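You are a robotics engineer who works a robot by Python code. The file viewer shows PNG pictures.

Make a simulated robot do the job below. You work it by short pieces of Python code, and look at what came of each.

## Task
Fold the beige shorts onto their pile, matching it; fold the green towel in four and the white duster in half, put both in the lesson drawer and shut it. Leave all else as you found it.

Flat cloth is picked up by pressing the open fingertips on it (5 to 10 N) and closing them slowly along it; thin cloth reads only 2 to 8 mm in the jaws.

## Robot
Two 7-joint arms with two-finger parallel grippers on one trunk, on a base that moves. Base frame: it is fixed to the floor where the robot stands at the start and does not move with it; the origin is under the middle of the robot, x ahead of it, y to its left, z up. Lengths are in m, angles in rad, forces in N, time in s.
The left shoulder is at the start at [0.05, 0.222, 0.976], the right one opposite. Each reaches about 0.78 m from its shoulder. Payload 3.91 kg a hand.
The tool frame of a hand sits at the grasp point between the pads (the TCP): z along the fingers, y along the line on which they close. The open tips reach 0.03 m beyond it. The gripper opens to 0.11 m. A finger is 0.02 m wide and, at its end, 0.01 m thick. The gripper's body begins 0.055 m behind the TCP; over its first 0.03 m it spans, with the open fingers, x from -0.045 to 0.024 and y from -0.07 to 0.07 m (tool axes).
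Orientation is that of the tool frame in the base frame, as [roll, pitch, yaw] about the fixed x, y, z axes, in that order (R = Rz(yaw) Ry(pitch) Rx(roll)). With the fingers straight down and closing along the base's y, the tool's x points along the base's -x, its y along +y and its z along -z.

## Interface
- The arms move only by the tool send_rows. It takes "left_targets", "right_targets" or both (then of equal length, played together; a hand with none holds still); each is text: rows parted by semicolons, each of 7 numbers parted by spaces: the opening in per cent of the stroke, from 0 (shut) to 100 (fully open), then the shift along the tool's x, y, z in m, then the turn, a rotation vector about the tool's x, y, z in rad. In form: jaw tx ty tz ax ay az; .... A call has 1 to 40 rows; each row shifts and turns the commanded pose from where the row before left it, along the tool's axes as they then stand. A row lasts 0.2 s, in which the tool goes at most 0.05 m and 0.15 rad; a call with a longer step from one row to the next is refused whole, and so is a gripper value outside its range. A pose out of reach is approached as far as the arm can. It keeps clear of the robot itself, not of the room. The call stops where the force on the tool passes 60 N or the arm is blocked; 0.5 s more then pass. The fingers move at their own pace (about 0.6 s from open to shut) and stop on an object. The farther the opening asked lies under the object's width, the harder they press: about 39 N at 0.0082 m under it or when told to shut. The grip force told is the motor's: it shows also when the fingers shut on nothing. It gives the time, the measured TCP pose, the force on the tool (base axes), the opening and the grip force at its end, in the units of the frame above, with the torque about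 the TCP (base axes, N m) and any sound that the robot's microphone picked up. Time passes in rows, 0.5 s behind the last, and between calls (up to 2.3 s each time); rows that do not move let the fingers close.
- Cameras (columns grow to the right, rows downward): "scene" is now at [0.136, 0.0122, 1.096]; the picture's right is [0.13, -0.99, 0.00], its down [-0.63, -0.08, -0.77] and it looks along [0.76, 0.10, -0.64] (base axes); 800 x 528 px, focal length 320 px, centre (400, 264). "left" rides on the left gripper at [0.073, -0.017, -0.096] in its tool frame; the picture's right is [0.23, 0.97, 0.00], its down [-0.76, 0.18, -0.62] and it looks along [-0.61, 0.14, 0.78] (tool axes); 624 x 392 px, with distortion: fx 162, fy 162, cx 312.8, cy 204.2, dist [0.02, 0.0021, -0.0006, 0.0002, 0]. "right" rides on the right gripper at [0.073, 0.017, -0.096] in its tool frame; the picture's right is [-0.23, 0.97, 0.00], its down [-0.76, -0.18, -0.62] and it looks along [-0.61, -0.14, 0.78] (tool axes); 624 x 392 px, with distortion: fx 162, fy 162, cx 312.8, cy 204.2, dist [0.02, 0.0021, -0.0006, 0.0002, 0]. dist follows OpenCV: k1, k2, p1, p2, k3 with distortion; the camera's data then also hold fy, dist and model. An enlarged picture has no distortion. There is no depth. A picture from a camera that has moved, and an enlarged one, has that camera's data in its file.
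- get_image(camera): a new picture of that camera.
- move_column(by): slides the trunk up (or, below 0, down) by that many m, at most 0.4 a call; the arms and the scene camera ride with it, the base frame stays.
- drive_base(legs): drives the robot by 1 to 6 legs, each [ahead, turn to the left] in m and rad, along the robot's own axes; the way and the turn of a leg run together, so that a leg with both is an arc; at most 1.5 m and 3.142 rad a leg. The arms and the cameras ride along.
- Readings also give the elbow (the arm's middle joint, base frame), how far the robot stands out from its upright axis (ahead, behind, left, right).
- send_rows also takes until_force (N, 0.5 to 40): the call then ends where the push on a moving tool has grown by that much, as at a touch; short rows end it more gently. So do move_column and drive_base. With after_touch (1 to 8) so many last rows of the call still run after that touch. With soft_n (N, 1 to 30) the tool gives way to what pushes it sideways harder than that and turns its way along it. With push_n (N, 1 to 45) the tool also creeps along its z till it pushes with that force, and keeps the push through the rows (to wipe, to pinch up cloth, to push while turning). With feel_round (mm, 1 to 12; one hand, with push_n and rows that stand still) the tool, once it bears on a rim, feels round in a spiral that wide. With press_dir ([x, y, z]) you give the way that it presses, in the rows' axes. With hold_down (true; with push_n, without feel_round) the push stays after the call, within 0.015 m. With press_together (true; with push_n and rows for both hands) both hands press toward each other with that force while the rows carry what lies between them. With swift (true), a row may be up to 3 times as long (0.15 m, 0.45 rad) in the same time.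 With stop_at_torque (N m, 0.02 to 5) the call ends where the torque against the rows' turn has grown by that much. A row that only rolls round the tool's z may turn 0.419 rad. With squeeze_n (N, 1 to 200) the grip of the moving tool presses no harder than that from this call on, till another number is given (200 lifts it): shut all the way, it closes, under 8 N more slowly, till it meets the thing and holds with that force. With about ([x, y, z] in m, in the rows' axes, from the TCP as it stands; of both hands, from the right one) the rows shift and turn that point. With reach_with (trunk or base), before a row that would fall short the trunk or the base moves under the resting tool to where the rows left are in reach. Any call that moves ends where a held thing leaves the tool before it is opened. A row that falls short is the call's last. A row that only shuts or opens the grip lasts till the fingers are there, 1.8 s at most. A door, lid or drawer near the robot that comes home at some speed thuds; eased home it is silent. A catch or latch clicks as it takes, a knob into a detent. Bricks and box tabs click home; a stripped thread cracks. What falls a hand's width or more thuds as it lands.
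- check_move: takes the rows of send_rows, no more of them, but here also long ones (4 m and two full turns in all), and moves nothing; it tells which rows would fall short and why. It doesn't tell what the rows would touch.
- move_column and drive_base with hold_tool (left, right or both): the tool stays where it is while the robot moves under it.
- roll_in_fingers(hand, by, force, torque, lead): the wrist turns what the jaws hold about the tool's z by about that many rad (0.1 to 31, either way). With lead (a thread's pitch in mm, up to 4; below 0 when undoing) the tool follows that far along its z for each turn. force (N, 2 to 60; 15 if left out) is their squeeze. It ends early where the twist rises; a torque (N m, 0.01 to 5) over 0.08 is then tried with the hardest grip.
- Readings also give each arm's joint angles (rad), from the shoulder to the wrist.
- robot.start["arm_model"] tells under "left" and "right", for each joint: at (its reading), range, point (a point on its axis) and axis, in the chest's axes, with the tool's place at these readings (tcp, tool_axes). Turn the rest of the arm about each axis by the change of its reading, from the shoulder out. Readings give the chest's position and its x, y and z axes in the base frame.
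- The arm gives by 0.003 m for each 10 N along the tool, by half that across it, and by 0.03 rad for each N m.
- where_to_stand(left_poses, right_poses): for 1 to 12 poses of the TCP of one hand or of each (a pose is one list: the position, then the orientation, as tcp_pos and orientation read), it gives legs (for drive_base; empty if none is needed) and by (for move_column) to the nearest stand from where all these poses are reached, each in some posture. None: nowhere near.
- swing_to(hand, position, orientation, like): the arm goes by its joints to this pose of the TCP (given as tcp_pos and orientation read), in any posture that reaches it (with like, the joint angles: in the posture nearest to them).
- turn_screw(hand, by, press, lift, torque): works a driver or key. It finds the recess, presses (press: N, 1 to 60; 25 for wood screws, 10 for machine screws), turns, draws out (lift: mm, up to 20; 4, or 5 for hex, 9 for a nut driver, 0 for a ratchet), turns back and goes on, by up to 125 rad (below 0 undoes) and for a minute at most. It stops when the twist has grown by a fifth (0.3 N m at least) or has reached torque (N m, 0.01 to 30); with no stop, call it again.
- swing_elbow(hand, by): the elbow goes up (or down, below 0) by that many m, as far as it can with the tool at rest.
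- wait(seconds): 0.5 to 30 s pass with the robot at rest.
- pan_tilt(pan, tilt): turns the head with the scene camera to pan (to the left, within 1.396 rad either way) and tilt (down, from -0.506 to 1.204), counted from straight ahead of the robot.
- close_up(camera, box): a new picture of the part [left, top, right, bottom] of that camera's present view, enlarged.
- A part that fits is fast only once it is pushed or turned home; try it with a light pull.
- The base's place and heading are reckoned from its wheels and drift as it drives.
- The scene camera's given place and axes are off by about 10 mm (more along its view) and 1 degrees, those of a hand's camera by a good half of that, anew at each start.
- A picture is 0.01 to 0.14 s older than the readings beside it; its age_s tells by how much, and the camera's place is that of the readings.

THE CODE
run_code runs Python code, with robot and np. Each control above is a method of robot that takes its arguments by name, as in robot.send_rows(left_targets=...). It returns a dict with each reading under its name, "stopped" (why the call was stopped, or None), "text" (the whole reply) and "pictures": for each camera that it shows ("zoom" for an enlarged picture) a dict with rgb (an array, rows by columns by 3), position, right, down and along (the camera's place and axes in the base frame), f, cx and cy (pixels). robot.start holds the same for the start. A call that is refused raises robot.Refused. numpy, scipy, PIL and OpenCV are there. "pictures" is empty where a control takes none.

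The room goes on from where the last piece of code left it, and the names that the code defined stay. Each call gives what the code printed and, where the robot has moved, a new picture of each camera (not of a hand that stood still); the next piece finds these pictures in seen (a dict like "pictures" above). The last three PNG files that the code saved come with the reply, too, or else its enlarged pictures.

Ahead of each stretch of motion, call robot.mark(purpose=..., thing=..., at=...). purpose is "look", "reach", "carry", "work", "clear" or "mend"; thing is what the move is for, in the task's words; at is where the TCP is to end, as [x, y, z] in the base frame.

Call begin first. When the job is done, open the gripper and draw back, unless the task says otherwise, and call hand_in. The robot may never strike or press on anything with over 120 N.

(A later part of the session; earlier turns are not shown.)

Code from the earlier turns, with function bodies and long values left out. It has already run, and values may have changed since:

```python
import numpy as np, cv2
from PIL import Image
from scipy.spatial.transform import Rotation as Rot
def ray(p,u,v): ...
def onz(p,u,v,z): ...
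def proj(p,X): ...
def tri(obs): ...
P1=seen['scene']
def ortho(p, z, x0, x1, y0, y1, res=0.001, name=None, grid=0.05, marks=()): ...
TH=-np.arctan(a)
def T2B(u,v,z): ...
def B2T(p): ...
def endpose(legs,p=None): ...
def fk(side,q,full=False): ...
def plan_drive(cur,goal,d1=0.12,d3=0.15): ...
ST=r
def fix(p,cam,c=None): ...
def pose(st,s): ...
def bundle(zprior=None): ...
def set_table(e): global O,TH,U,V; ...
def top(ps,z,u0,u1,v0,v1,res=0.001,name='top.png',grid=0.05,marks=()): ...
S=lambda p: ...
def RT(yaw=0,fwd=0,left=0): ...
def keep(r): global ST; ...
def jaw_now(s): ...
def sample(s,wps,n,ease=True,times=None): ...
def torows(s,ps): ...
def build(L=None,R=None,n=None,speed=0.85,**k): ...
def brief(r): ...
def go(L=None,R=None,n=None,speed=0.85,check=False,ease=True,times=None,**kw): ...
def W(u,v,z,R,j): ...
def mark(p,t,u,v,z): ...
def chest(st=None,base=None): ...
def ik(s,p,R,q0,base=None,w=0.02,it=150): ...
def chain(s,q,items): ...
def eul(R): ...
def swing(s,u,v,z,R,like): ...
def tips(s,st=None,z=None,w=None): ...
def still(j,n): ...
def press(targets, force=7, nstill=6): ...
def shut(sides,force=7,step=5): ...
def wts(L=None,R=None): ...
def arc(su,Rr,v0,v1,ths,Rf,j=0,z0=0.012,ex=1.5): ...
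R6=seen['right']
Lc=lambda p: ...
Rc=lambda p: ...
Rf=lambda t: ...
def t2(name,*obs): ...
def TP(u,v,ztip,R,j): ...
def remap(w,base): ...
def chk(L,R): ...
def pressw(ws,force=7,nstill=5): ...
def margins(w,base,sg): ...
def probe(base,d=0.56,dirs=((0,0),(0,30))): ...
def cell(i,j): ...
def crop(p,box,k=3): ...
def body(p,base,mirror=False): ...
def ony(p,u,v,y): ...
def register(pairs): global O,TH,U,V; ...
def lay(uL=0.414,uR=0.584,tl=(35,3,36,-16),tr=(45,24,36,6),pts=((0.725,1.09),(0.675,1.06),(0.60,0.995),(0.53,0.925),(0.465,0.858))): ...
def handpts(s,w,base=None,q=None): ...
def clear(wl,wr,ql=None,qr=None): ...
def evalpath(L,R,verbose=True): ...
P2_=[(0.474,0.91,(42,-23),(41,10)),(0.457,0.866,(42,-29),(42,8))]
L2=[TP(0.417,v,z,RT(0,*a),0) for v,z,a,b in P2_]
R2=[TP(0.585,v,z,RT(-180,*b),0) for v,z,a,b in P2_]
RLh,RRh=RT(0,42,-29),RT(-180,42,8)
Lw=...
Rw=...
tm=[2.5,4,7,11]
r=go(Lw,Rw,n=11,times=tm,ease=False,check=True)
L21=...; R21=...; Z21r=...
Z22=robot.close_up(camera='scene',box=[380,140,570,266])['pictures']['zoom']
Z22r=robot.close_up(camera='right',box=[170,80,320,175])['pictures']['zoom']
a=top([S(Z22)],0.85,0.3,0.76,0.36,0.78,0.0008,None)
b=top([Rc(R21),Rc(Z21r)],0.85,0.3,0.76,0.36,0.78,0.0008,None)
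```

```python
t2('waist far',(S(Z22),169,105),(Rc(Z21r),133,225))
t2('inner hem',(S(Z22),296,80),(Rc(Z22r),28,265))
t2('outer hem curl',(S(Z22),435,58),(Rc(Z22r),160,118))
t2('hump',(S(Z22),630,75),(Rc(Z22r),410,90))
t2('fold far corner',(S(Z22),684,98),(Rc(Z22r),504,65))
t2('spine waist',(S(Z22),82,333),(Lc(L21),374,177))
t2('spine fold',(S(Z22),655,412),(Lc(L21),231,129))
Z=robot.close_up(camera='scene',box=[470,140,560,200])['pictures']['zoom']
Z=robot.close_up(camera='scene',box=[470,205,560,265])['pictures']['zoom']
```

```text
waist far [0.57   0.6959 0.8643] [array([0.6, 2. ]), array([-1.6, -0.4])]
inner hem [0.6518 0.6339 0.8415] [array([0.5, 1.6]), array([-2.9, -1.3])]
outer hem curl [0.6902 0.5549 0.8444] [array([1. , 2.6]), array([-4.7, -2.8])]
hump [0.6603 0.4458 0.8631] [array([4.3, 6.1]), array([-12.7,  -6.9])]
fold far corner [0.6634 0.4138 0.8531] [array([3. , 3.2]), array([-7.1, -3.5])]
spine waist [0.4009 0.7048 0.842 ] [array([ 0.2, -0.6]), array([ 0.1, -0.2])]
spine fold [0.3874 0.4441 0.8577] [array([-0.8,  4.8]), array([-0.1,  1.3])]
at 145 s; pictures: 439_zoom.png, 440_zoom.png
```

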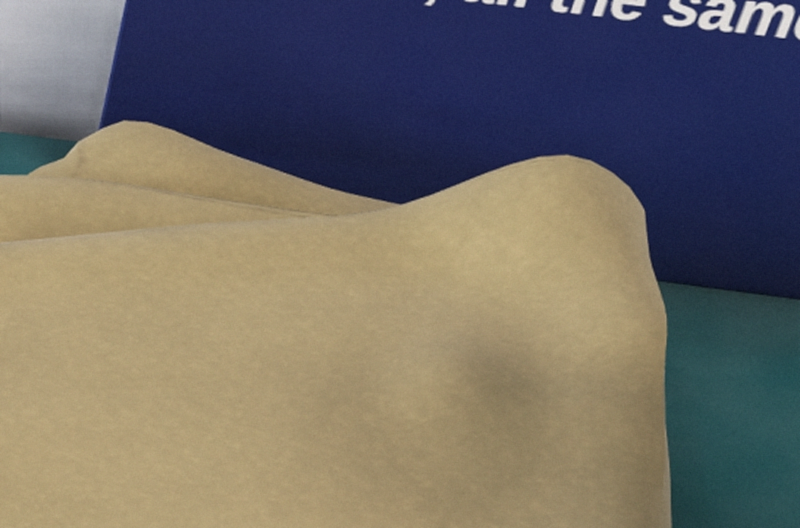

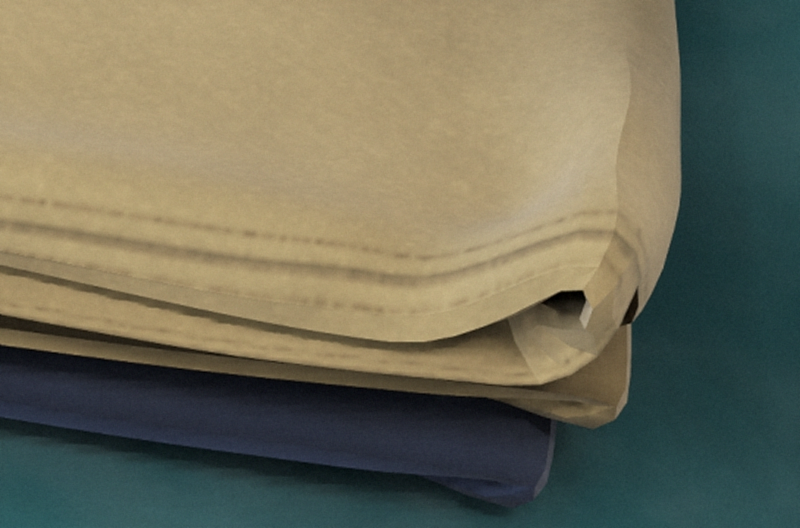

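```python
mark('clear','the beige shorts',0.27,0.33,1.02)
go(None,[W(0.27,0.33,1.02,RT(-80,0,0),50)])
g=T2B(-0.272,0.10,0);legs=plan_drive(ST['robot x, y, heading'],(g[0],g[1],TH+np.radians(-2)),-0.22,0.14);print(legs)
cur=ST['robot x, y, heading'];worst=[]
for k in range(3):
    for a in np.linspace(0.1,1,10):
        e=endpose(legs[:k]+[[legs[k][0]*a,legs[k][1]*a]],cur);Rb=Rot.from_euler('z',e[2]).as_matrix()
        cs=[B2T(np.array([e[0],e[1],0])+Rb@[0.17,y,0]) for y in (-0.19,0.19)]+[B2T(np.array([e[0],e[1],0])+Rb@[-0.29,y,0]) for y in (-0.25,0.25)]
        c=max(cs[:2],key=lambda c:c[0]);worst.append((k,round(a,1),np.round(c[:2],3).tolist(),round(max(cs[2][0],cs[3][0]),2)))
for w in worst: print(w)
```

```text
t 149.9 stopped None
left [0.16   0.83   1.0189] z-axis [ 0.091 -0.004 -0.996] F [1.1, 0.0, -2.0] w 0.048 gf 0.1 q [1.532, 0.833, -1.36, 1.965, 1.548, -1.691, 0.464]
right [0.2702 0.33   1.0193] z-axis [ 0.005  0.004 -1.   ] F [2.0, -0.3, 0.0] w 0.0552 gf 0.0 q [1.375, 1.178, -1.166, 1.847, -1.583, 1.799, -0.873]
base [-0.2102  0.5628] 0.219 chest z 1.1601 out [0.47, 0.29, 0.49, 0.56]
  > right joints allow a turn about the tool's z of: [3.84, -2.094]
  > stops so far: 1
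[[-0.22, -1.790334210724001], [0.4916140613760075, 0.0], [0.14, 1.536116455263294]]
(0, np.float64(0.1), [-0.055, 0.377], np.float64(-0.51))
(0, np.float64(0.2), [-0.059, 0.726], np.float64(-0.51))
(0, np.float64(0.3), [-0.055, 0.693], np.float64(-0.47))
(0, np.float64(0.4), [-0.056, 0.661], np.float64(-0.43))
(0, np.float64(0.5), [-0.062, 0.629], np.float64(-0.38))
(0, np.float64(0.6), [-0.075, 0.598], np.float64(-0.33))
(0, np.float64(0.7), [-0.092, 0.571], np.float64(-0.28))
(0, np.float64(0.8), [-0.115, 0.547], np.float64(-0.22))
(0, np.float64(0.9), [-0.141, 0.527], np.float64(-0.16))
(0, np.float64(1.0), [-0.17, 0.513], np.float64(-0.11))
(1, np.float64(0.1), [-0.17, 0.464], np.float64(-0.11))
(1, np.float64(0.2), [-0.17, 0.414], np.float64(-0.11))
(1, np.float64(0.3), [-0.17, 0.365], np.float64(-0.11))
(1, np.float64(0.4), [-0.17, 0.316], np.float64(-0.11))
(1, np.float64(0.5), [-0.17, 0.267], np.float64(-0.11))
(1, np.float64(0.6), [-0.17, 0.218], np.float64(-0.11))
(1, np.float64(0.7), [-0.17, 0.169], np.float64(-0.11))
(1, np.float64(0.8), [-0.17, 0.119], np.float64(-0.11))
(1, np.float64(0.9), [-0.17, 0.07], np.float64(-0.11))
(1, np.float64(1.0), [-0.17, 0.021], np.float64(-0.11))
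(2, np.float64(0.1), [-0.145, 0.038], np.float64(-0.16))
(2, np.float64(0.2), [-0.123, 0.059], np.float64(-0.21))
(2, np.float64(0.3), [-0.105, 0.083], np.float64(-0.26))
(2, np.float64(0.4), [-0.09, 0.109], np.float64(-0.31))
(2, np.float64(0.5), [-0.08, 0.137], np.float64(-0.36))
(2, np.float64(0.6), [-0.074, 0.167], np.float64(-0.4))
(2, np.float64(0.7), [-0.072, 0.197], np.float64(-0.45))
(2, np.float64(0.8), [-0.076, 0.227], np.float64(-0.49))
(2, np.float64(0.9), [-0.083, 0.256], np.float64(-0.52))
(2, np.float64(1.0), [-0.095, 0.284], np.float64(-0.55))
at 150 s; pictures: scene, right
```

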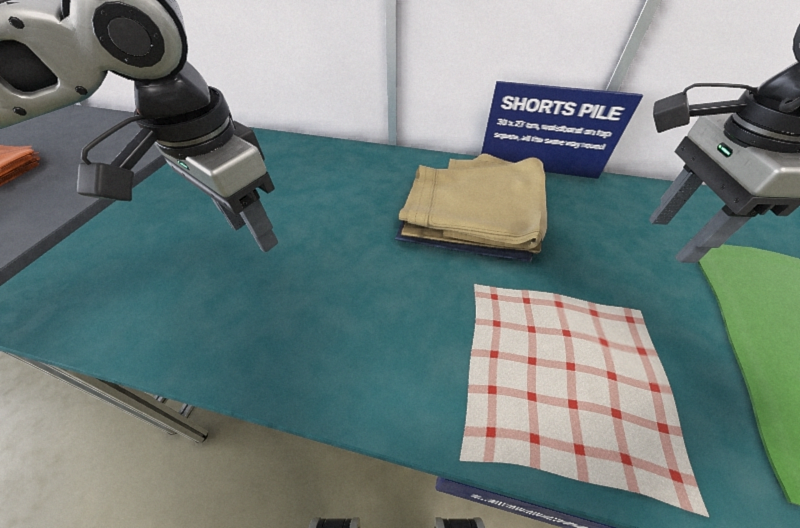

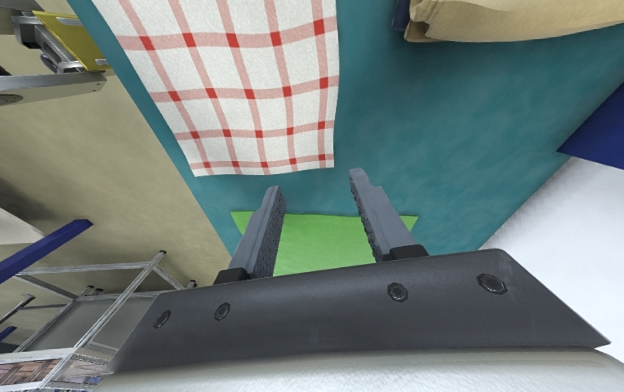

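```python
R23=seen['right']
for u,v in ((90,222),(162,253),(198,283),(86,287),(0,350)): print(B2T(onz(Rc(R23),u,v,0)))
for u,v in ((88,182),(187,262),(107,288)): print(B2T(onz(Rc(R6),u,v,0)))
print([B2T(onz(S(P1),u,v,0)) for u,v in ((545,360),(605,365),(672,350),(790,398))])
g=T2B(-0.315,0.102,0);legs=plan_drive(ST['robot x, y, heading'],(g[0],g[1],TH+np.radians(-2)),-0.24,0.13);print(legs)
for k in range(1,4): e=endpose(legs[:k],cur);print(B2T([e[0],e[1],0]),np.degrees(e[2]-TH))
```

```text
[-1.7931 -0.551   0.    ]
[-1.4697 -1.0494  0.    ]
[-1.4117 -1.7363  0.    ]
[-2.8597 -1.6851  0.    ]
[-6.6949 -4.0449  0.    ]
[-1.728   0.5856  0.    ]
[-1.7894 -0.5943  0.    ]
[-3.3599 -0.8885  0.    ]
[array([ 0.421 , -0.6338,  0.    ]), array([ 0.3959, -0.9146,  0.    ]), array([ 0.4851, -1.295 ,  0.    ]), array([ 0.2369, -1.6575,  0.    ])]
[[-0.24, -1.8394523120140633], [0.5091534846073421, 0.0], [0.13, 1.5852345565533559]]
[-0.3689  0.6965  0.    ] -92.82724962879992
[-0.394  0.188  0.   ] -92.82724962879992
[-0.315  0.102  0.   ] -2.0000000000000107
at 150 s; pictures: none, as the robot has not moved
```

```python
mark('reach','the green towel',0.13,-0.23,1.02)
r=keep(robot.drive_base(legs=legs));brief(r)
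P24=robot.get_image(camera='scene')['pictures']['scene']
top(S(P24),0.805,-0.1,0.78,-0.35,0.75,0.0012,'top.png')
```

```text
t 161.0 stopped None
left [0.1172 0.3002 1.0188] z-axis [ 0.088 -0.023 -0.996] F [1.2, 1.0, -0.7] w 0.048 gf 0.2 q [1.531, 0.833, -1.358, 1.967, 1.546, -1.691, 0.464]
right [ 0.1185 -0.2124  1.0194] z-axis [ 0.006  0.003 -1.   ] F [0.5, -0.7, 0.3] w 0.0552 gf 0.0 q [1.374, 1.18, -1.164, 1.847, -1.583, 1.801, -0.873]
base [-0.3041  0.1169] 0.008 chest z 1.1601 out [0.47, 0.29, 0.49, 0.56]
  > stops so far: 1
  > cut short: leg 1
at 161 s; pictures: scene, right, left, top.png
```

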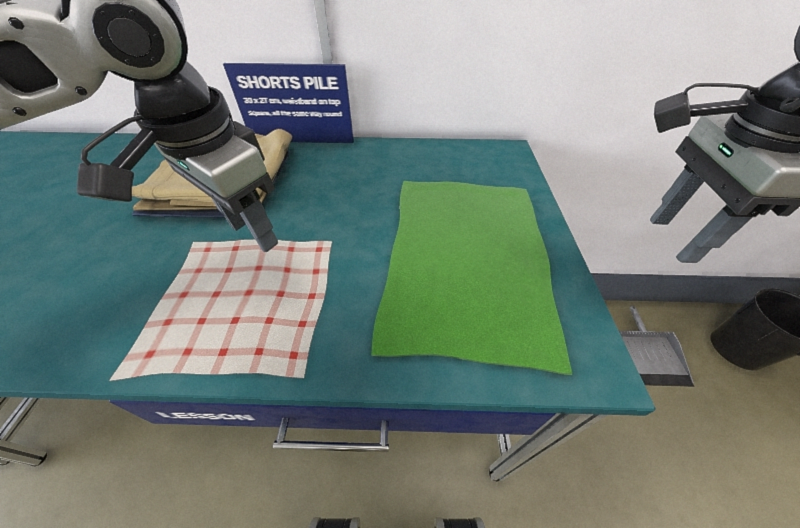

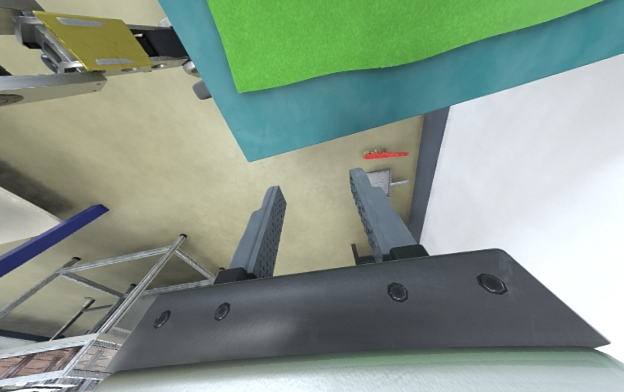

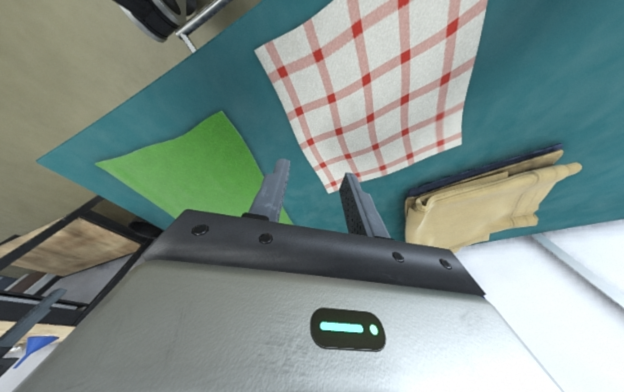

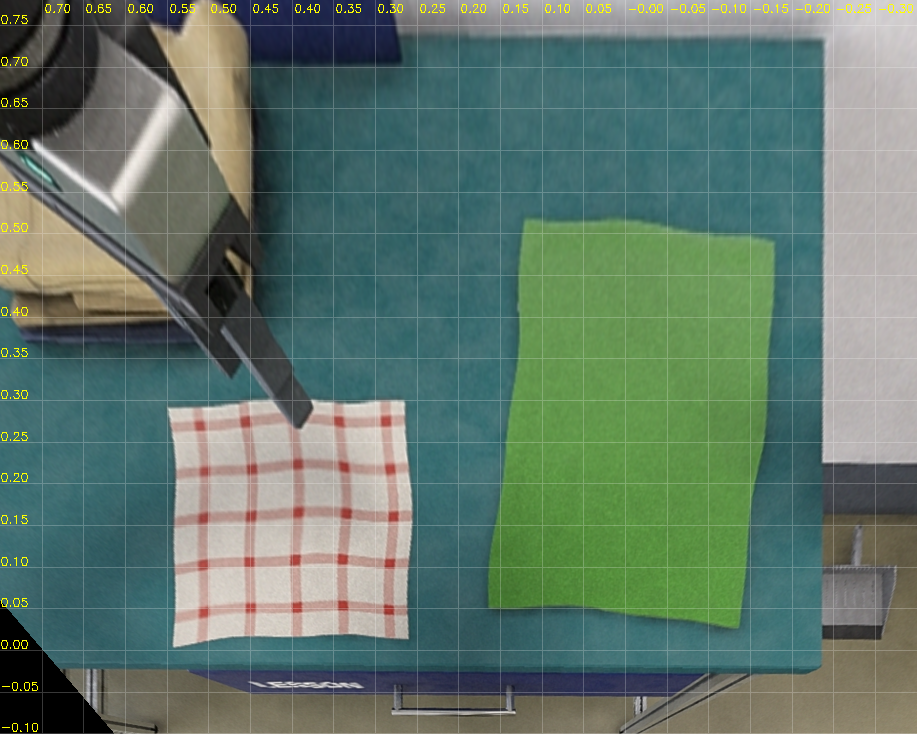

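```python
L24=seen['left'];R24=seen['right']
Z24d=robot.close_up(camera='scene',box=[90,225,350,397])['pictures']['zoom']
Z24t=robot.close_up(camera='scene',box=[330,170,650,400])['pictures']['zoom']
Z24h=robot.close_up(camera='scene',box=[240,380,420,480])['pictures']['zoom']
Z24s=robot.close_up(camera='scene',box=[220,115,310,195])['pictures']['zoom']
Z24l=robot.close_up(camera='left',box=[390,130,600,262])['pictures']['zoom']
Image.fromarray(Z24d['rgb']).save('a.png');Image.fromarray(Z24t['rgb']).save('b.png')
Image.fromarray(np.hstack([cv2.resize(Z24h['rgb'],(588,388)),cv2.resize(Z24s['rgb'],(588,388)),Z24l['rgb']])).save('z.png')
```

```text
at 161 s; pictures: a.png, b.png, z.png
```

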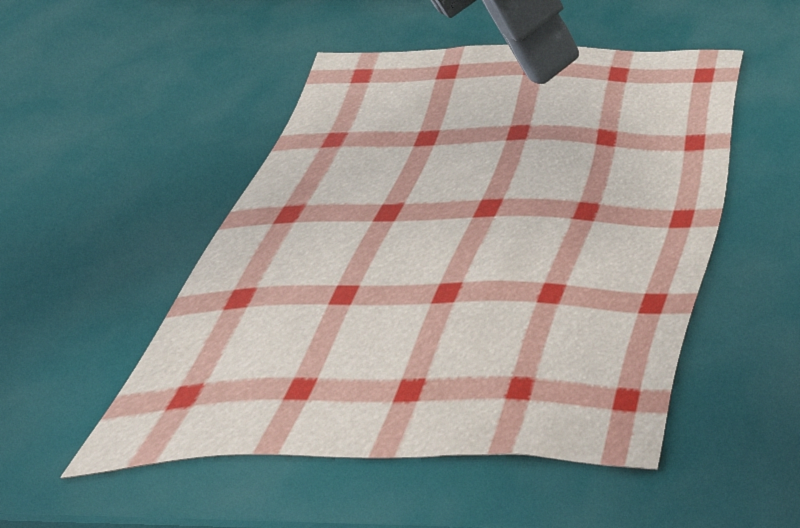

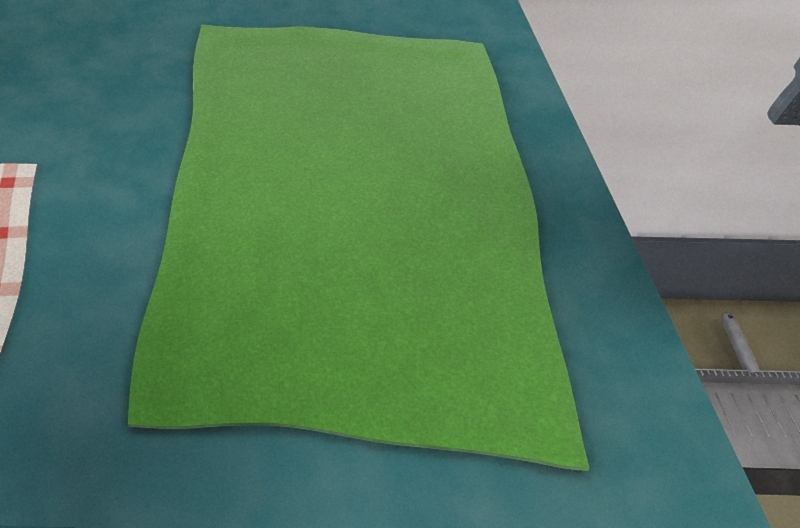

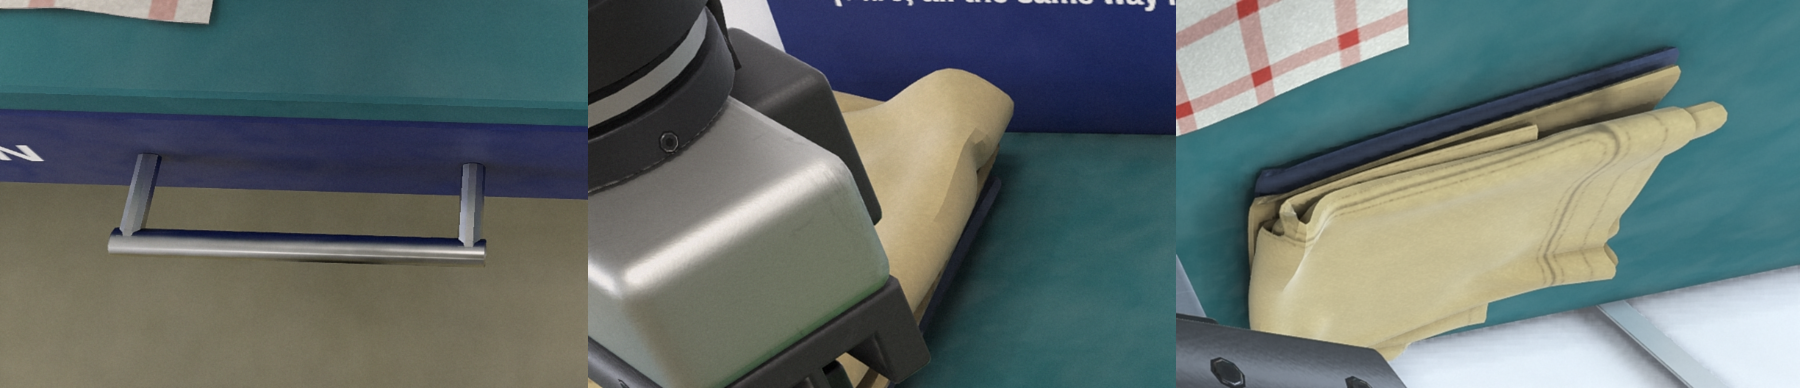

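```python
p=S(Z24d)
register([(onz(p,61,477,0.805),(0.0168,0.5304)),(onz(p,316,53,0.805),(0.2998,0.5369)),(onz(p,743,51,0.805),(0.3102,0.2577))])
print('edge',[B2T(onz(S(P24),u,v,0.803)) for u,v in ((10,392),(300,401),(640,410))])
print('duster NR',B2T(onz(p,657,469,0.805)))
b=ST['robot x, y, heading'];bt=B2T([b[0],b[1],0]);h=np.degrees(b[2]-TH);print('base',bt,h)
t2('towel NL',(S(Z24t),128,425),(Lc(L24),221,110));t2('towel NR',(S(Z24t),588,467),(Rc(R24),239,92),(Lc(L24),95,163))
TC={n:B2T(onz(S(Z24t),u,v,0.807))[:2] for n,(u,v) in dict(NL=(128,425),NR=(588,467),FL=(202,25),FR=(484,43),Nm=(345,435),Fm=(345,31),Lm=(177,185),Rm=(534,205)).items()};print(TC)
t2('handle R',(S(P24),388,447),(Lc(L24),178,33));print([B2T(onz(S(P24),u,v,0.711)) for u,v in ((274,444),(388,448),(285,418),(384,421))])
t2('hump',(S(P24),275,130),(Lc(L24),440,250))
```

```text
turn -0.35 shift [-0.0125  0.0097]
res [[-0.0011, 0.0002], [0.0008, 0.0022], [0.0003, -0.0024]]
edge [array([-0.0038,  0.6638,  0.803 ]), array([-0.0051,  0.2474,  0.803 ]), array([-0.0046, -0.2254,  0.803 ])]
duster NR [0.0271 0.249  0.805 ]
base [-0.2896  0.1042  0.    ] 0.8240827742206334
towel NL [0.0666 0.1533 0.8007] [array([-0.5,  0.7]), array([0. , 0.4])]
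towel NR [ 0.0418 -0.1431  0.8085] [array([-2.6,  1.5]), array([0.5, 0.4]), array([-0.7,  0.5])]
{'NL': array([0.0642, 0.1524]), 'NR': array([ 0.0435, -0.1459]), 'FL': array([0.5273, 0.1113]), 'FR': array([ 0.5033, -0.1871]), 'Nm': array([0.061 , 0.0081]), 'Fm': array([ 0.5207, -0.0426]), 'Lm': array([0.2868, 0.1287]), 'Rm': array([ 0.2719, -0.1751])}
handle R [-0.0412  0.1252  0.7095] [array([-0.7,  0.8]), array([0.2, 1.3])]
[array([-0.0409,  0.3011,  0.711 ]), array([-0.0417,  0.1242,  0.711 ]), array([-0.003,  0.294,  0.711]), array([-0.0033,  0.1326,  0.711 ])]
hump [1.157  0.6671 0.6159] [array([0.6, 1.5]), array([0.9, 1. ])]
at 161 s; pictures: none, as the robot has not moved
```

```python
mark('reach','the green towel, middle line',0.276,-0.134,0.865)
r=keep(robot.drive_base(legs=[[0.018,-0.11]]));brief(r)
Rt=RT(-95)
Lw=[TP(0.25,0.12,0.90,RT(-88,0,-3),55),TP(0.295,0.087,0.835,Rt,55)];Rw=[TP(0.24,-0.16,0.90,RT(-93),55),TP(0.276,-0.134,0.835,Rt,55)]
r=go(Lw,Rw,times=[0.72,1],check=True)
if 'every row' in r['text'] and not ST['stopped']:
    go(Lw,Rw,times=[0.72,1])
    P25=robot.get_image(camera='scene')['pictures']['scene']
    top(S(P25),0.807,-0.03,0.6,-0.28,0.3,0.001,'top.png',0.05,tips('left')+tips('right'))
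```

```text
t 162.1 stopped None
left [0.1674 0.2421 1.0186] z-axis [ 0.085 -0.033 -0.996] F [1.1, 1.2, 0.0] w 0.048 gf 0.0 q [1.531, 0.831, -1.36, 1.965, 1.546, -1.691, 0.464]
right [ 0.1142 -0.2676  1.0193] z-axis [ 0.006  0.003 -1.   ] F [-0.2, -0.6, 0.2] w 0.0552 gf 0.1 q [1.374, 1.18, -1.164, 1.847, -1.583, 1.799, -0.874]
base [-0.2664  0.106 ] -0.094 chest z 1.1601 out [0.47, 0.29, 0.49, 0.56]
  > stops so far: 1
11 rows: every row is in reach
t 164.7 stopped None
left [0.2943 0.087  0.8643] z-axis [-0.005  0.002 -1.   ] F [-0.2, 0.0, 0.3] w 0.061 gf 0.2 q [1.342, 0.045, -1.51, 0.798, 1.374, -1.452, -0.803]
right [ 0.2767 -0.1346  0.8642] z-axis [-0.003  0.002 -1.   ] F [1.0, -0.6, -1.1] w 0.0612 gf 0.0 q [1.255, 0.44, -1.34, 1.051, -1.861, 1.508, -0.997]
base [-0.2664  0.1059] -0.094 chest z 1.1601 out [0.62, 0.29, 0.29, 0.4]
  > left joints allow a turn about the tool's z of: [2.094, -3.84]
  > right joints allow a turn about the tool's z of: [4.363, -1.92]
  > stops so far: 1
at 165 s; pictures: scene, right, left, top.png
```

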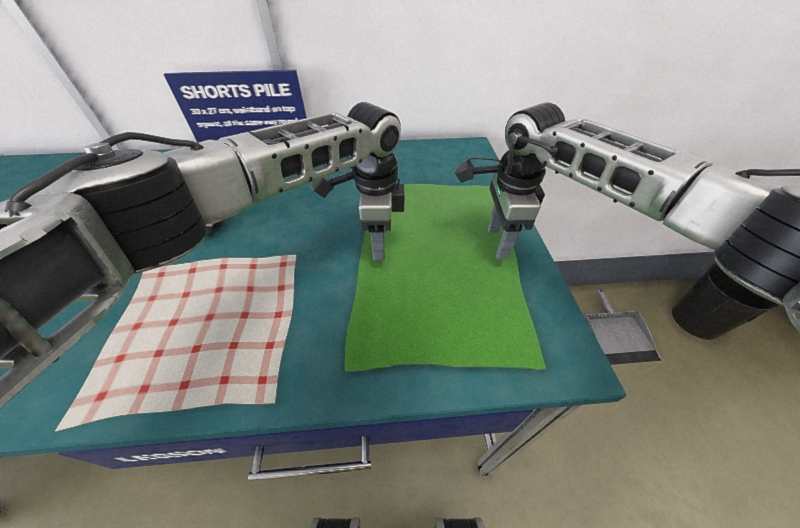

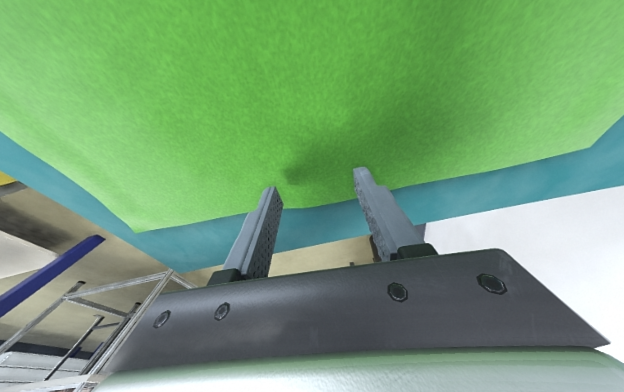

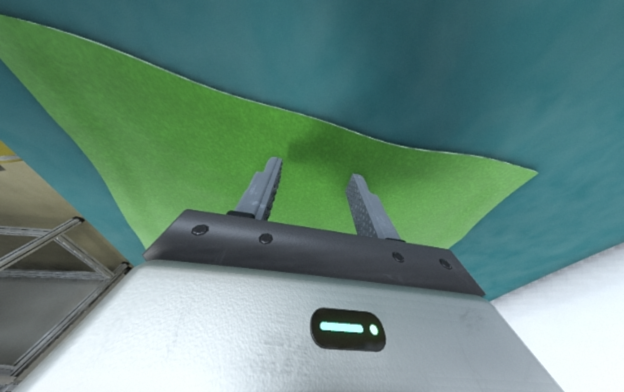

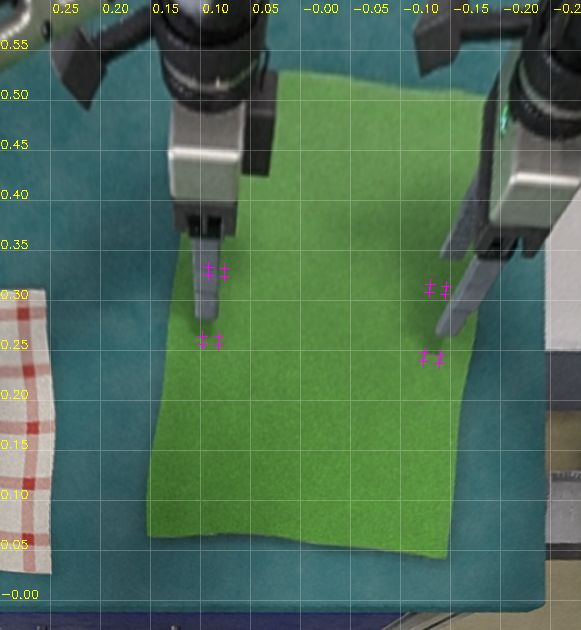

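```python
print([B2T(onz(Rc(seen['right']),u,v,0.806))[:2] for u,v in ((135,232),(590,148))],B2T(onz(Lc(seen['left']),537,172,0.806))[:2])
mark('work','the green towel, pinch the first fold',0.276,-0.134,0.835)
pressw({'left':TP(0.2945,0.087,0.813,Rt,55),'right':TP(0.276,-0.134,0.813,Rt,55)},7)
shut(['left','right'],7,7)
if min(ST['left_grip_width'],ST['right_grip_width'])>0.002:
    Rt2=RT(-91,6)
    mark('work','the green towel, first fold',0.275,-0.10,1.06)
    go([TP(0.285,0.122,1.035,Rt2,0)],[TP(0.281,-0.10,1.035,Rt2,0)],n=12)
    P26=robot.get_image(camera='scene')['pictures']['scene'];L26=robot.get_image(camera='left')['pictures']['left']
    Z26l=robot.close_up(camera='left',box=[200,60,440,230])['pictures']['zoom']
```

```text
[array([ 0.0291, -0.1468]), array([ 0.504, -0.189])] [0.5238 0.1106]
t 166.7 stopped None
left [0.2946 0.0865 0.8337] z-axis [ 0.007  0.001 -1.   ] F [1.2, 0.0, 6.6] w 0.0582 gf 0.6 q [1.288, 0.016, -1.517, 0.731, 1.339, -1.391, -0.833]
right [ 0.2758 -0.1335  0.8338] z-axis [ 0.002 -0.    -1.   ] F [0.0, -1.2, 7.1] w 0.0602 gf 0.0 q [1.21, 0.415, -1.358, 1.0, -1.883, 1.445, -1.004]
base [-0.2664  0.1059] -0.094 chest z 1.1601 out [0.62, 0.29, 0.29, 0.39]
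  > left joints allow a turn about the tool's z of: [2.094, -3.84]
  > right joints allow a turn about the tool's z of: [4.363, -1.92]
  > stops so far: 1
t 174.5 stopped None
left [0.2953 0.0866 0.8336] z-axis [ 0.01  -0.008 -1.   ] F [4.6, -1.0, 7.1] w 0.0043 gf 38.6 q [1.285, 0.023, -1.51, 0.74, 1.337, -1.384, -0.836]
right [ 0.2759 -0.1327  0.8343] z-axis [ 0.007  0.003 -1.   ] F [0.8, -0.1, 6.9] w 0.0065 gf 10.1 q [1.21, 0.419, -1.358, 1.009, -1.881, 1.442, -1.004]
base [-0.2664  0.1059] -0.094 chest z 1.1601 out [0.62, 0.29, 0.29, 0.39]
  > left joints allow a turn about the tool's z of: [2.094, -3.84]
  > right joints allow a turn about the tool's z of: [4.363, -1.92]
  > stops so far: 1
t 177.4 stopped None
left [0.2821 0.1202 1.0603] z-axis [ 0.098  0.011 -0.995] F [1.5, -2.6, -0.8] w 0.0043 gf 38.9 q [1.632, 0.243, -1.351, 1.168, 1.442, -1.766, -0.579]
right [ 0.2783 -0.0998  1.0606] z-axis [ 0.099 -0.006 -0.995] F [0.3, 0.1, -1.2] w 0.0061 gf 8.7 q [1.573, 0.428, -1.25, 1.197, -1.756, 1.794, -0.909]
base [-0.2664  0.1059] -0.094 chest z 1.1598 out [0.61, 0.29, 0.34, 0.4]
  > left joints allow a turn about the tool's z of: [2.269, -3.665]
  > right joints allow a turn about the tool's z of: [4.014, -2.094]
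  > stops so far: 1
at 179 s; pictures: scene, right, left, 461_zoom.png
```

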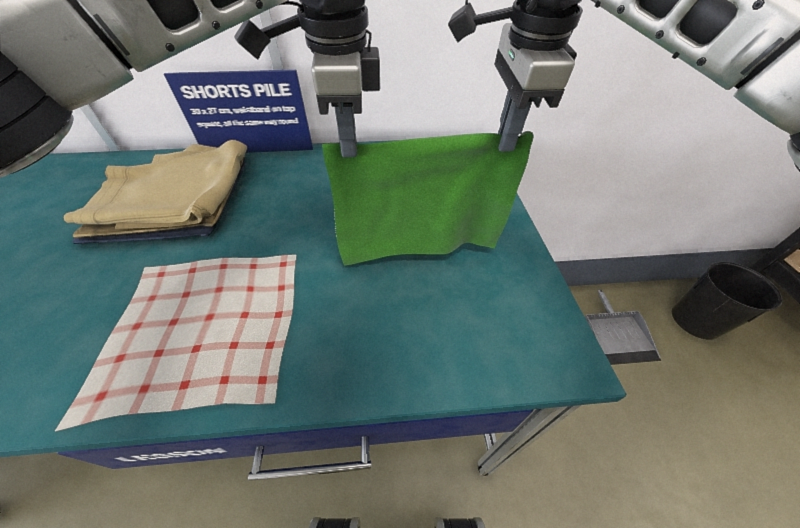

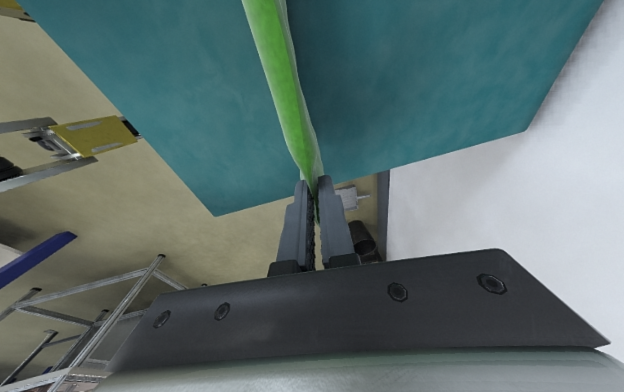

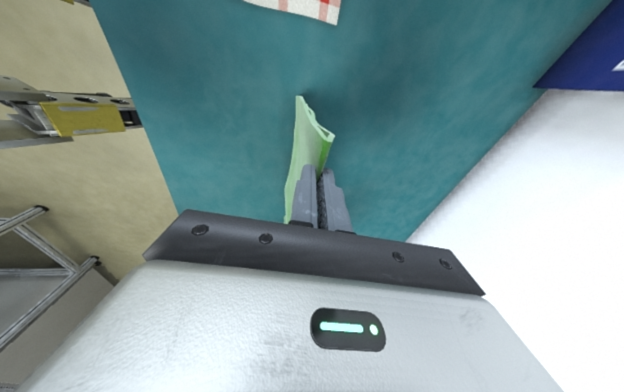

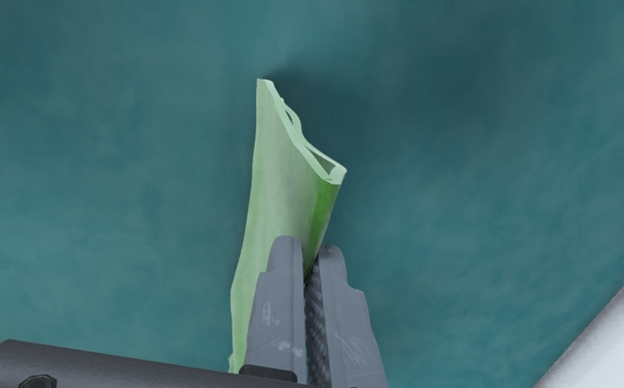

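```python
t2('bottom left',(S(P26),344,265),(Lc(Z26l),262,80))
print(B2T(onz(S(P26),494,249,0.825)))
def laypath(u0,ztab,Lh,uend,lean0,lean1,zend):
    # fingertip path (u,z,lean): brush, then a quarter turn about the trailing edge
    pts=[(u0,ztab+Lh-0.001,lean0)];c=uend+Lh
    for th in (72,55,38,20):
        a=np.radians(th);k=(np.cos(a)**1.8+np.sin(a)**1.8)**(-1/1.8)
        pts.append((c-Lh*k*np.cos(a),ztab+Lh*k*np.sin(a),lean0+(lean1-lean0)*(90-th)/80))
    pts.append((uend,zend,lean1));return pts
pts=laypath(0.285,0.805,0.205,0.066,6,32,0.822);print(np.round(pts,3))
Lw=[TP(u,0.135,z,RT(-90,f),0) for u,z,f in pts];Rw=[TP(u,-0.087,z,RT(-90,f),0) for u,z,f in pts]
r=go(Lw,Rw,n=19,check=True)
if 'every row' in r['text']:
    mark('work','the green towel, first fold',0.05,-0.087,0.848)
    go(Lw,Rw,n=19)
    Z=robot.close_up(camera='left',box=[200,60,520,260])['pictures']['zoom']
```

```text
bottom left [0.2715 0.1585 0.8099] [array([ 0.5, -0.2]), array([-0.2, -1.7])]
[ 0.2746 -0.129   0.825 ]
[[ 0.285  1.009  6.   ]
 [ 0.209  0.996 11.85 ]
 [ 0.158  0.967 17.375]
 [ 0.115  0.927 22.9  ]
 [ 0.082  0.874 28.75 ]
 [ 0.066  0.822 32.   ]]
19 rows: every row is in reach
t 182.8 stopped None
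left [0.0509 0.1353 0.8464] z-axis [ 0.533 -0.    -0.846] F [-0.2, -1.0, 0.6] w 0.0042 gf 39.4 q [1.199, 0.386, -1.908, 2.274, 0.504, -1.731, 0.496]
right [ 0.05   -0.0871  0.847 ] z-axis [ 0.528 -0.    -0.849] F [-0.7, -0.1, 1.3] w 0.0061 gf 8.4 q [0.894, 0.967, -1.585, 2.421, -2.81, 1.407, -0.117]
base [-0.2664  0.1059] -0.094 chest z 1.1603 out [0.38, 0.29, 0.38, 0.52]
  > left joints allow a turn about the tool's z of: [4.363, -3.665]
  > right joints allow a turn about the tool's z of: [3.316, -3.491]
  > stops so far: 1
at 183 s; pictures: scene, right, left, 465_zoom.png
```

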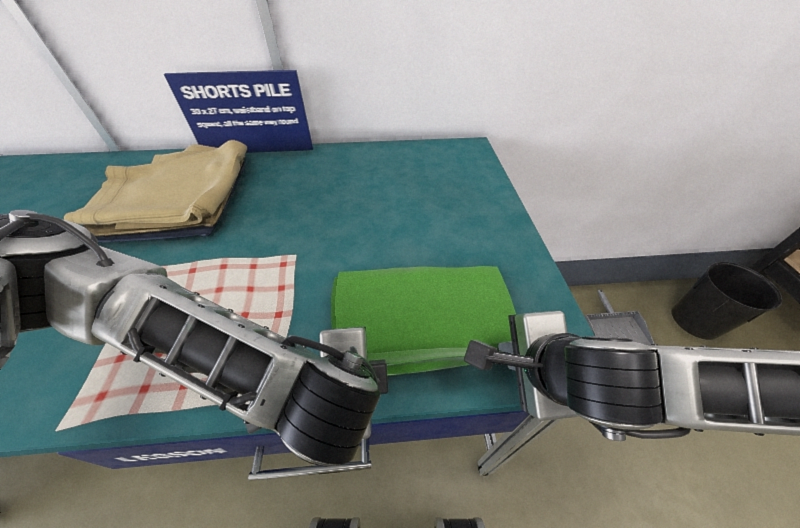

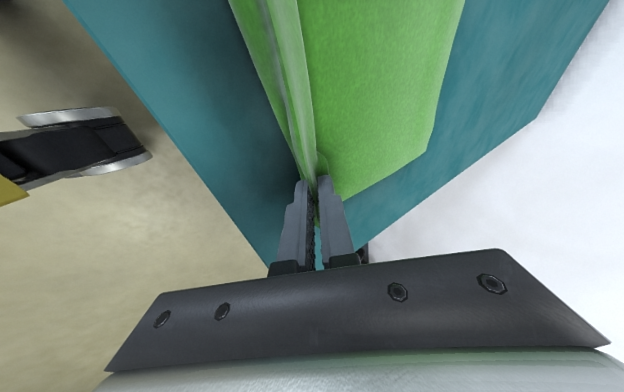

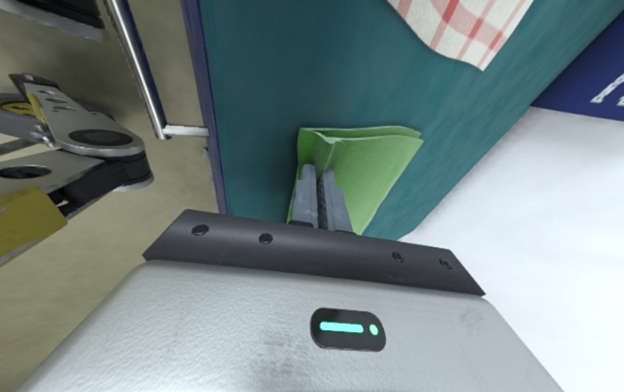

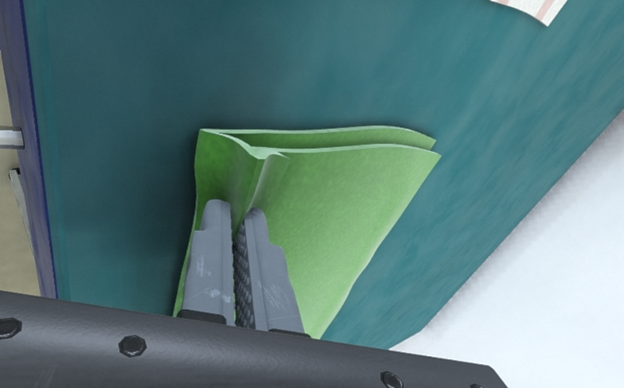

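```python
def rel(v,yaw=-90):
    return [TP(0.056,v,0.823,RT(yaw,30),24),TP(0.025,v,0.823,RT(yaw,24),26),TP(0.008,v,0.835,RT(yaw,18),28),TP(0.03,v+(0.03 if v>0 else -0.05),0.92,RT(yaw+(12 if v>0 else -12),12),45)]
tm=[3,6,7.5,11]
r=go(rel(0.135),rel(-0.087),n=11,times=tm,ease=False,check=True)
if 'every row' in r['text']:
    mark('clear','the green towel',0.025,-0.137,0.95)
    go(rel(0.135),rel(-0.087),n=11,times=tm,ease=False)
    P27=robot.get_image(camera='scene')['pictures']['scene'];L27=robot.get_image(camera='left')['pictures']['left'];R27=robot.get_image(camera='right')['pictures']['right']
    Z27l=robot.close_up(camera='left',box=[260,90,500,260])['pictures']['zoom']
    a=top(S(P27),0.81,-0.03,0.35,-0.2,0.25,0.001,None);b=top(Lc(L27),0.81,-0.03,0.35,-0.2,0.25,0.001,None);c=top(Rc(R27),0.81,-0.03,0.35,-0.2,0.25,0.001,None)
    Image.fromarray(np.hstack([a,b,c])).save('top.png');Image.fromarray(Z27l['rgb']).save('z.png')
```

```text
11 rows: right hand would fall short: row 7, 8, 9, 10 (row 7: joint 4 at its end (1 is at the shoulder); short by 0.005 m and 0.017 rad; another posture of the arm reaches the last pose; with reach_with the robot looks for a place from which the rows are in reach)
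at 183 s; pictures: scene
```

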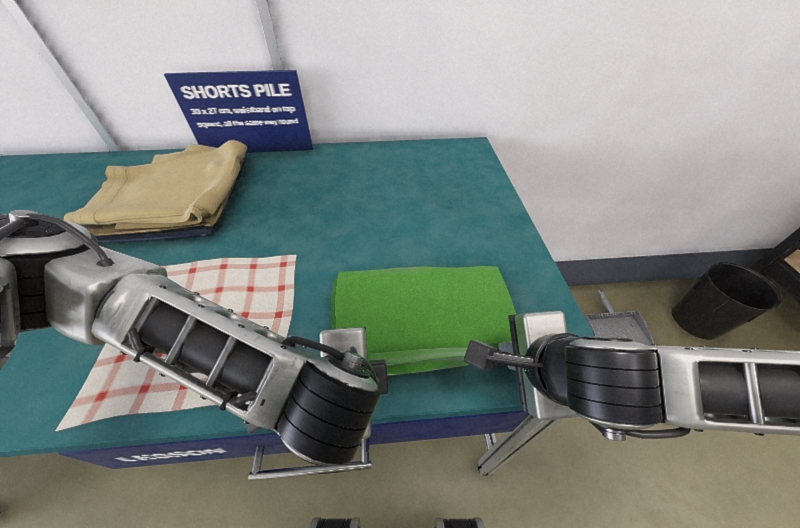

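```python
def rel(v,dv,dy):
    return [TP(0.056,v,0.823,RT(-90,26),24),TP(0.025,v,0.824,RT(-90,14),26),TP(0.010,v,0.836,RT(-90,6),28),TP(0.05,v+dv,0.92,RT(-90+dy,6),45)]
Lw,Rw=rel(0.135,0.04,14),rel(-0.087,-0.04,-14)
r=go(Lw,Rw,n=11,times=tm,ease=False,check=True)
if 'every row' in r['text']:
    mark('clear','the green towel',0.047,-0.127,0.95)
    go(Lw,Rw,n=11,times=tm,ease=False)
    P27=robot.get_image(camera='scene')['pictures']['scene'];L27=robot.get_image(camera='left')['pictures']['left'];R27=robot.get_image(camera='right')['pictures']['right']
    Z27l=robot.close_up(camera='left',box=[230,90,470,260])['pictures']['zoom']
    a=top(S(P27),0.81,-0.03,0.35,-0.2,0.25,0.001,None);b=top(Lc(L27),0.81,-0.03,0.35,-0.2,0.25,0.001,None);c=top(Rc(R27),0.81,-0.03,0.35,-0.2,0.25,0.001,None)
    Image.fromarray(np.hstack([a,b,c])).save('top.png');Image.fromarray(Z27l['rgb']).save('z.png')
```

```text
11 rows: every row is in reach
t 185.7 stopped None
left [0.0468 0.1757 0.9499] z-axis [ 0.104 -0.005 -0.995] F [1.1, 0.2, 0.5] w 0.0492 gf 0.1 q [1.342, 0.642, -1.435, 2.334, 1.333, -1.709, 0.428]
right [ 0.0471 -0.1277  0.9493] z-axis [ 0.109  0.005 -0.994] F [-0.1, -1.3, 0.4] w 0.0491 gf 0.2 q [1.187, 1.051, -1.237, 2.339, -1.806, 1.646, -0.192]
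base [-0.2664  0.1059] -0.094 chest z 1.16 out [0.39, 0.29, 0.45, 0.54]
  > left joints allow a turn about the tool's z of: [3.491, -2.618]
  > right joints allow a turn about the tool's z of: [3.142, -2.793]
  > stops so far: 1
at 186 s; pictures: scene, right, left, top.png, z.png
```

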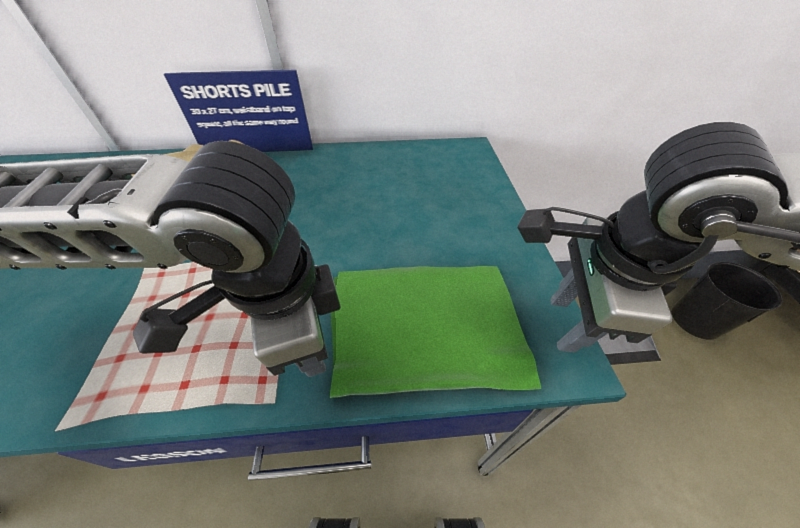

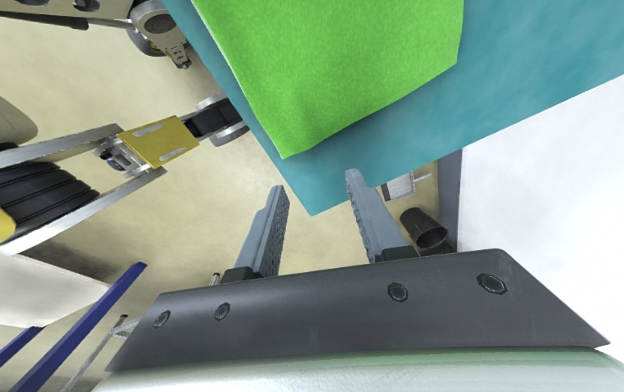

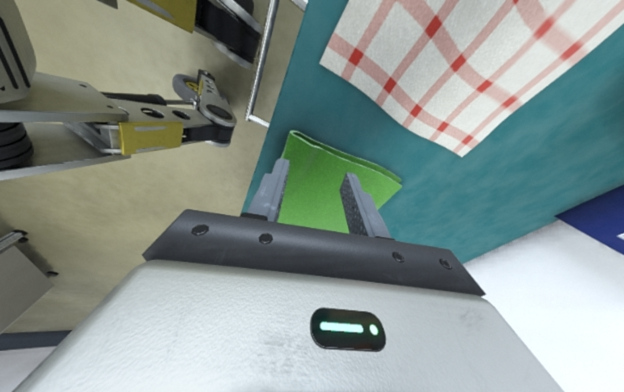

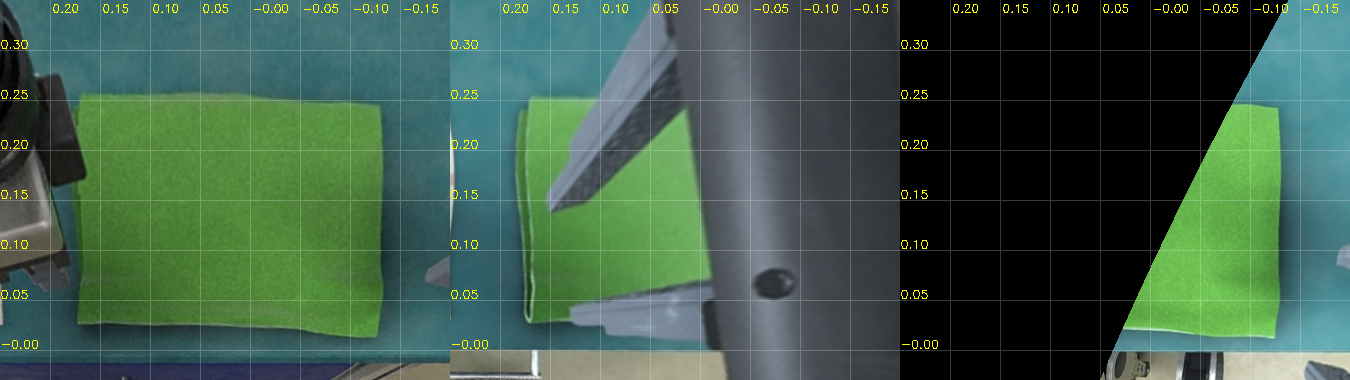

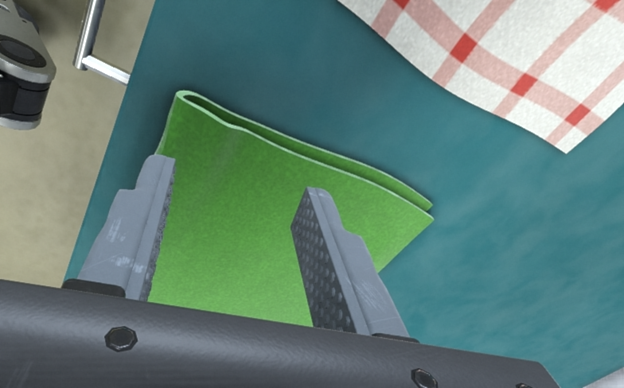

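```python
Z27=robot.close_up(camera='scene',box=[310,250,560,415])['pictures']['zoom']
RL,RR=RT(-1,6),RT(-181,6)
Lw=[TP(0.052,0.06,0.895,RT(-15,6),58),TP(0.055,0.0225,0.835,RL,58)];Rw=[TP(0.20,-0.015,0.895,RT(-167,6),58),TP(0.222,0.0205,0.835,RR,58)]
r=go(Lw,Rw,times=[0.75,1],check=True)
print(evalpath([Lw[-1]],[Rw[-1]],False))
if 'every row' in r['text']:
    mark('reach','the green towel, cross-fold line',0.22,0.02,0.865)
    go(Lw,Rw,times=[0.75,1])
    L28=robot.get_image(camera='left')['pictures']['left'];R28=robot.get_image(camera='right')['pictures']['right']
    tp=tips('left')+tips('right')
    a=top(S(Z27),0.81,-0.03,0.35,-0.2,0.25,0.001,None,0.05,tp);b=top(Lc(L28),0.81,-0.03,0.35,-0.2,0.25,0.001,None,0.05,tp);c=top(Rc(R28),0.81,-0.03,0.35,-0.2,0.25,0.001,None,0.05,tp)
    Image.fromarray(np.hstack([a,b,c])).save('top.png')
```

```text
15 rows: every row is in reach
0.03532197217156212
t 189.2 stopped None
left [0.0511 0.0225 0.8643] z-axis [ 0.108  0.004 -0.994] F [0.1, -2.6, 0.5] w 0.0642 gf 0.0 q [1.152, 0.099, -1.55, 1.817, 1.056, -1.676, 1.766]
right [0.2196 0.0192 0.8643] z-axis [ 0.099 -0.    -0.995] F [0.4, -0.6, 0.6] w 0.0641 gf 0.1 q [1.148, 0.278, -1.314, 1.407, -2.075, 1.573, 0.986]
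base [-0.2664  0.1059] -0.094 chest z 1.1597 out [0.58, 0.29, 0.29, 0.35]
  > left joints allow a turn about the tool's z of: [4.887, -1.571]
  > right joints allow a turn about the tool's z of: [2.269, -4.014]
  > stops so far: 1
at 189 s; pictures: scene, right, left, top.png
```

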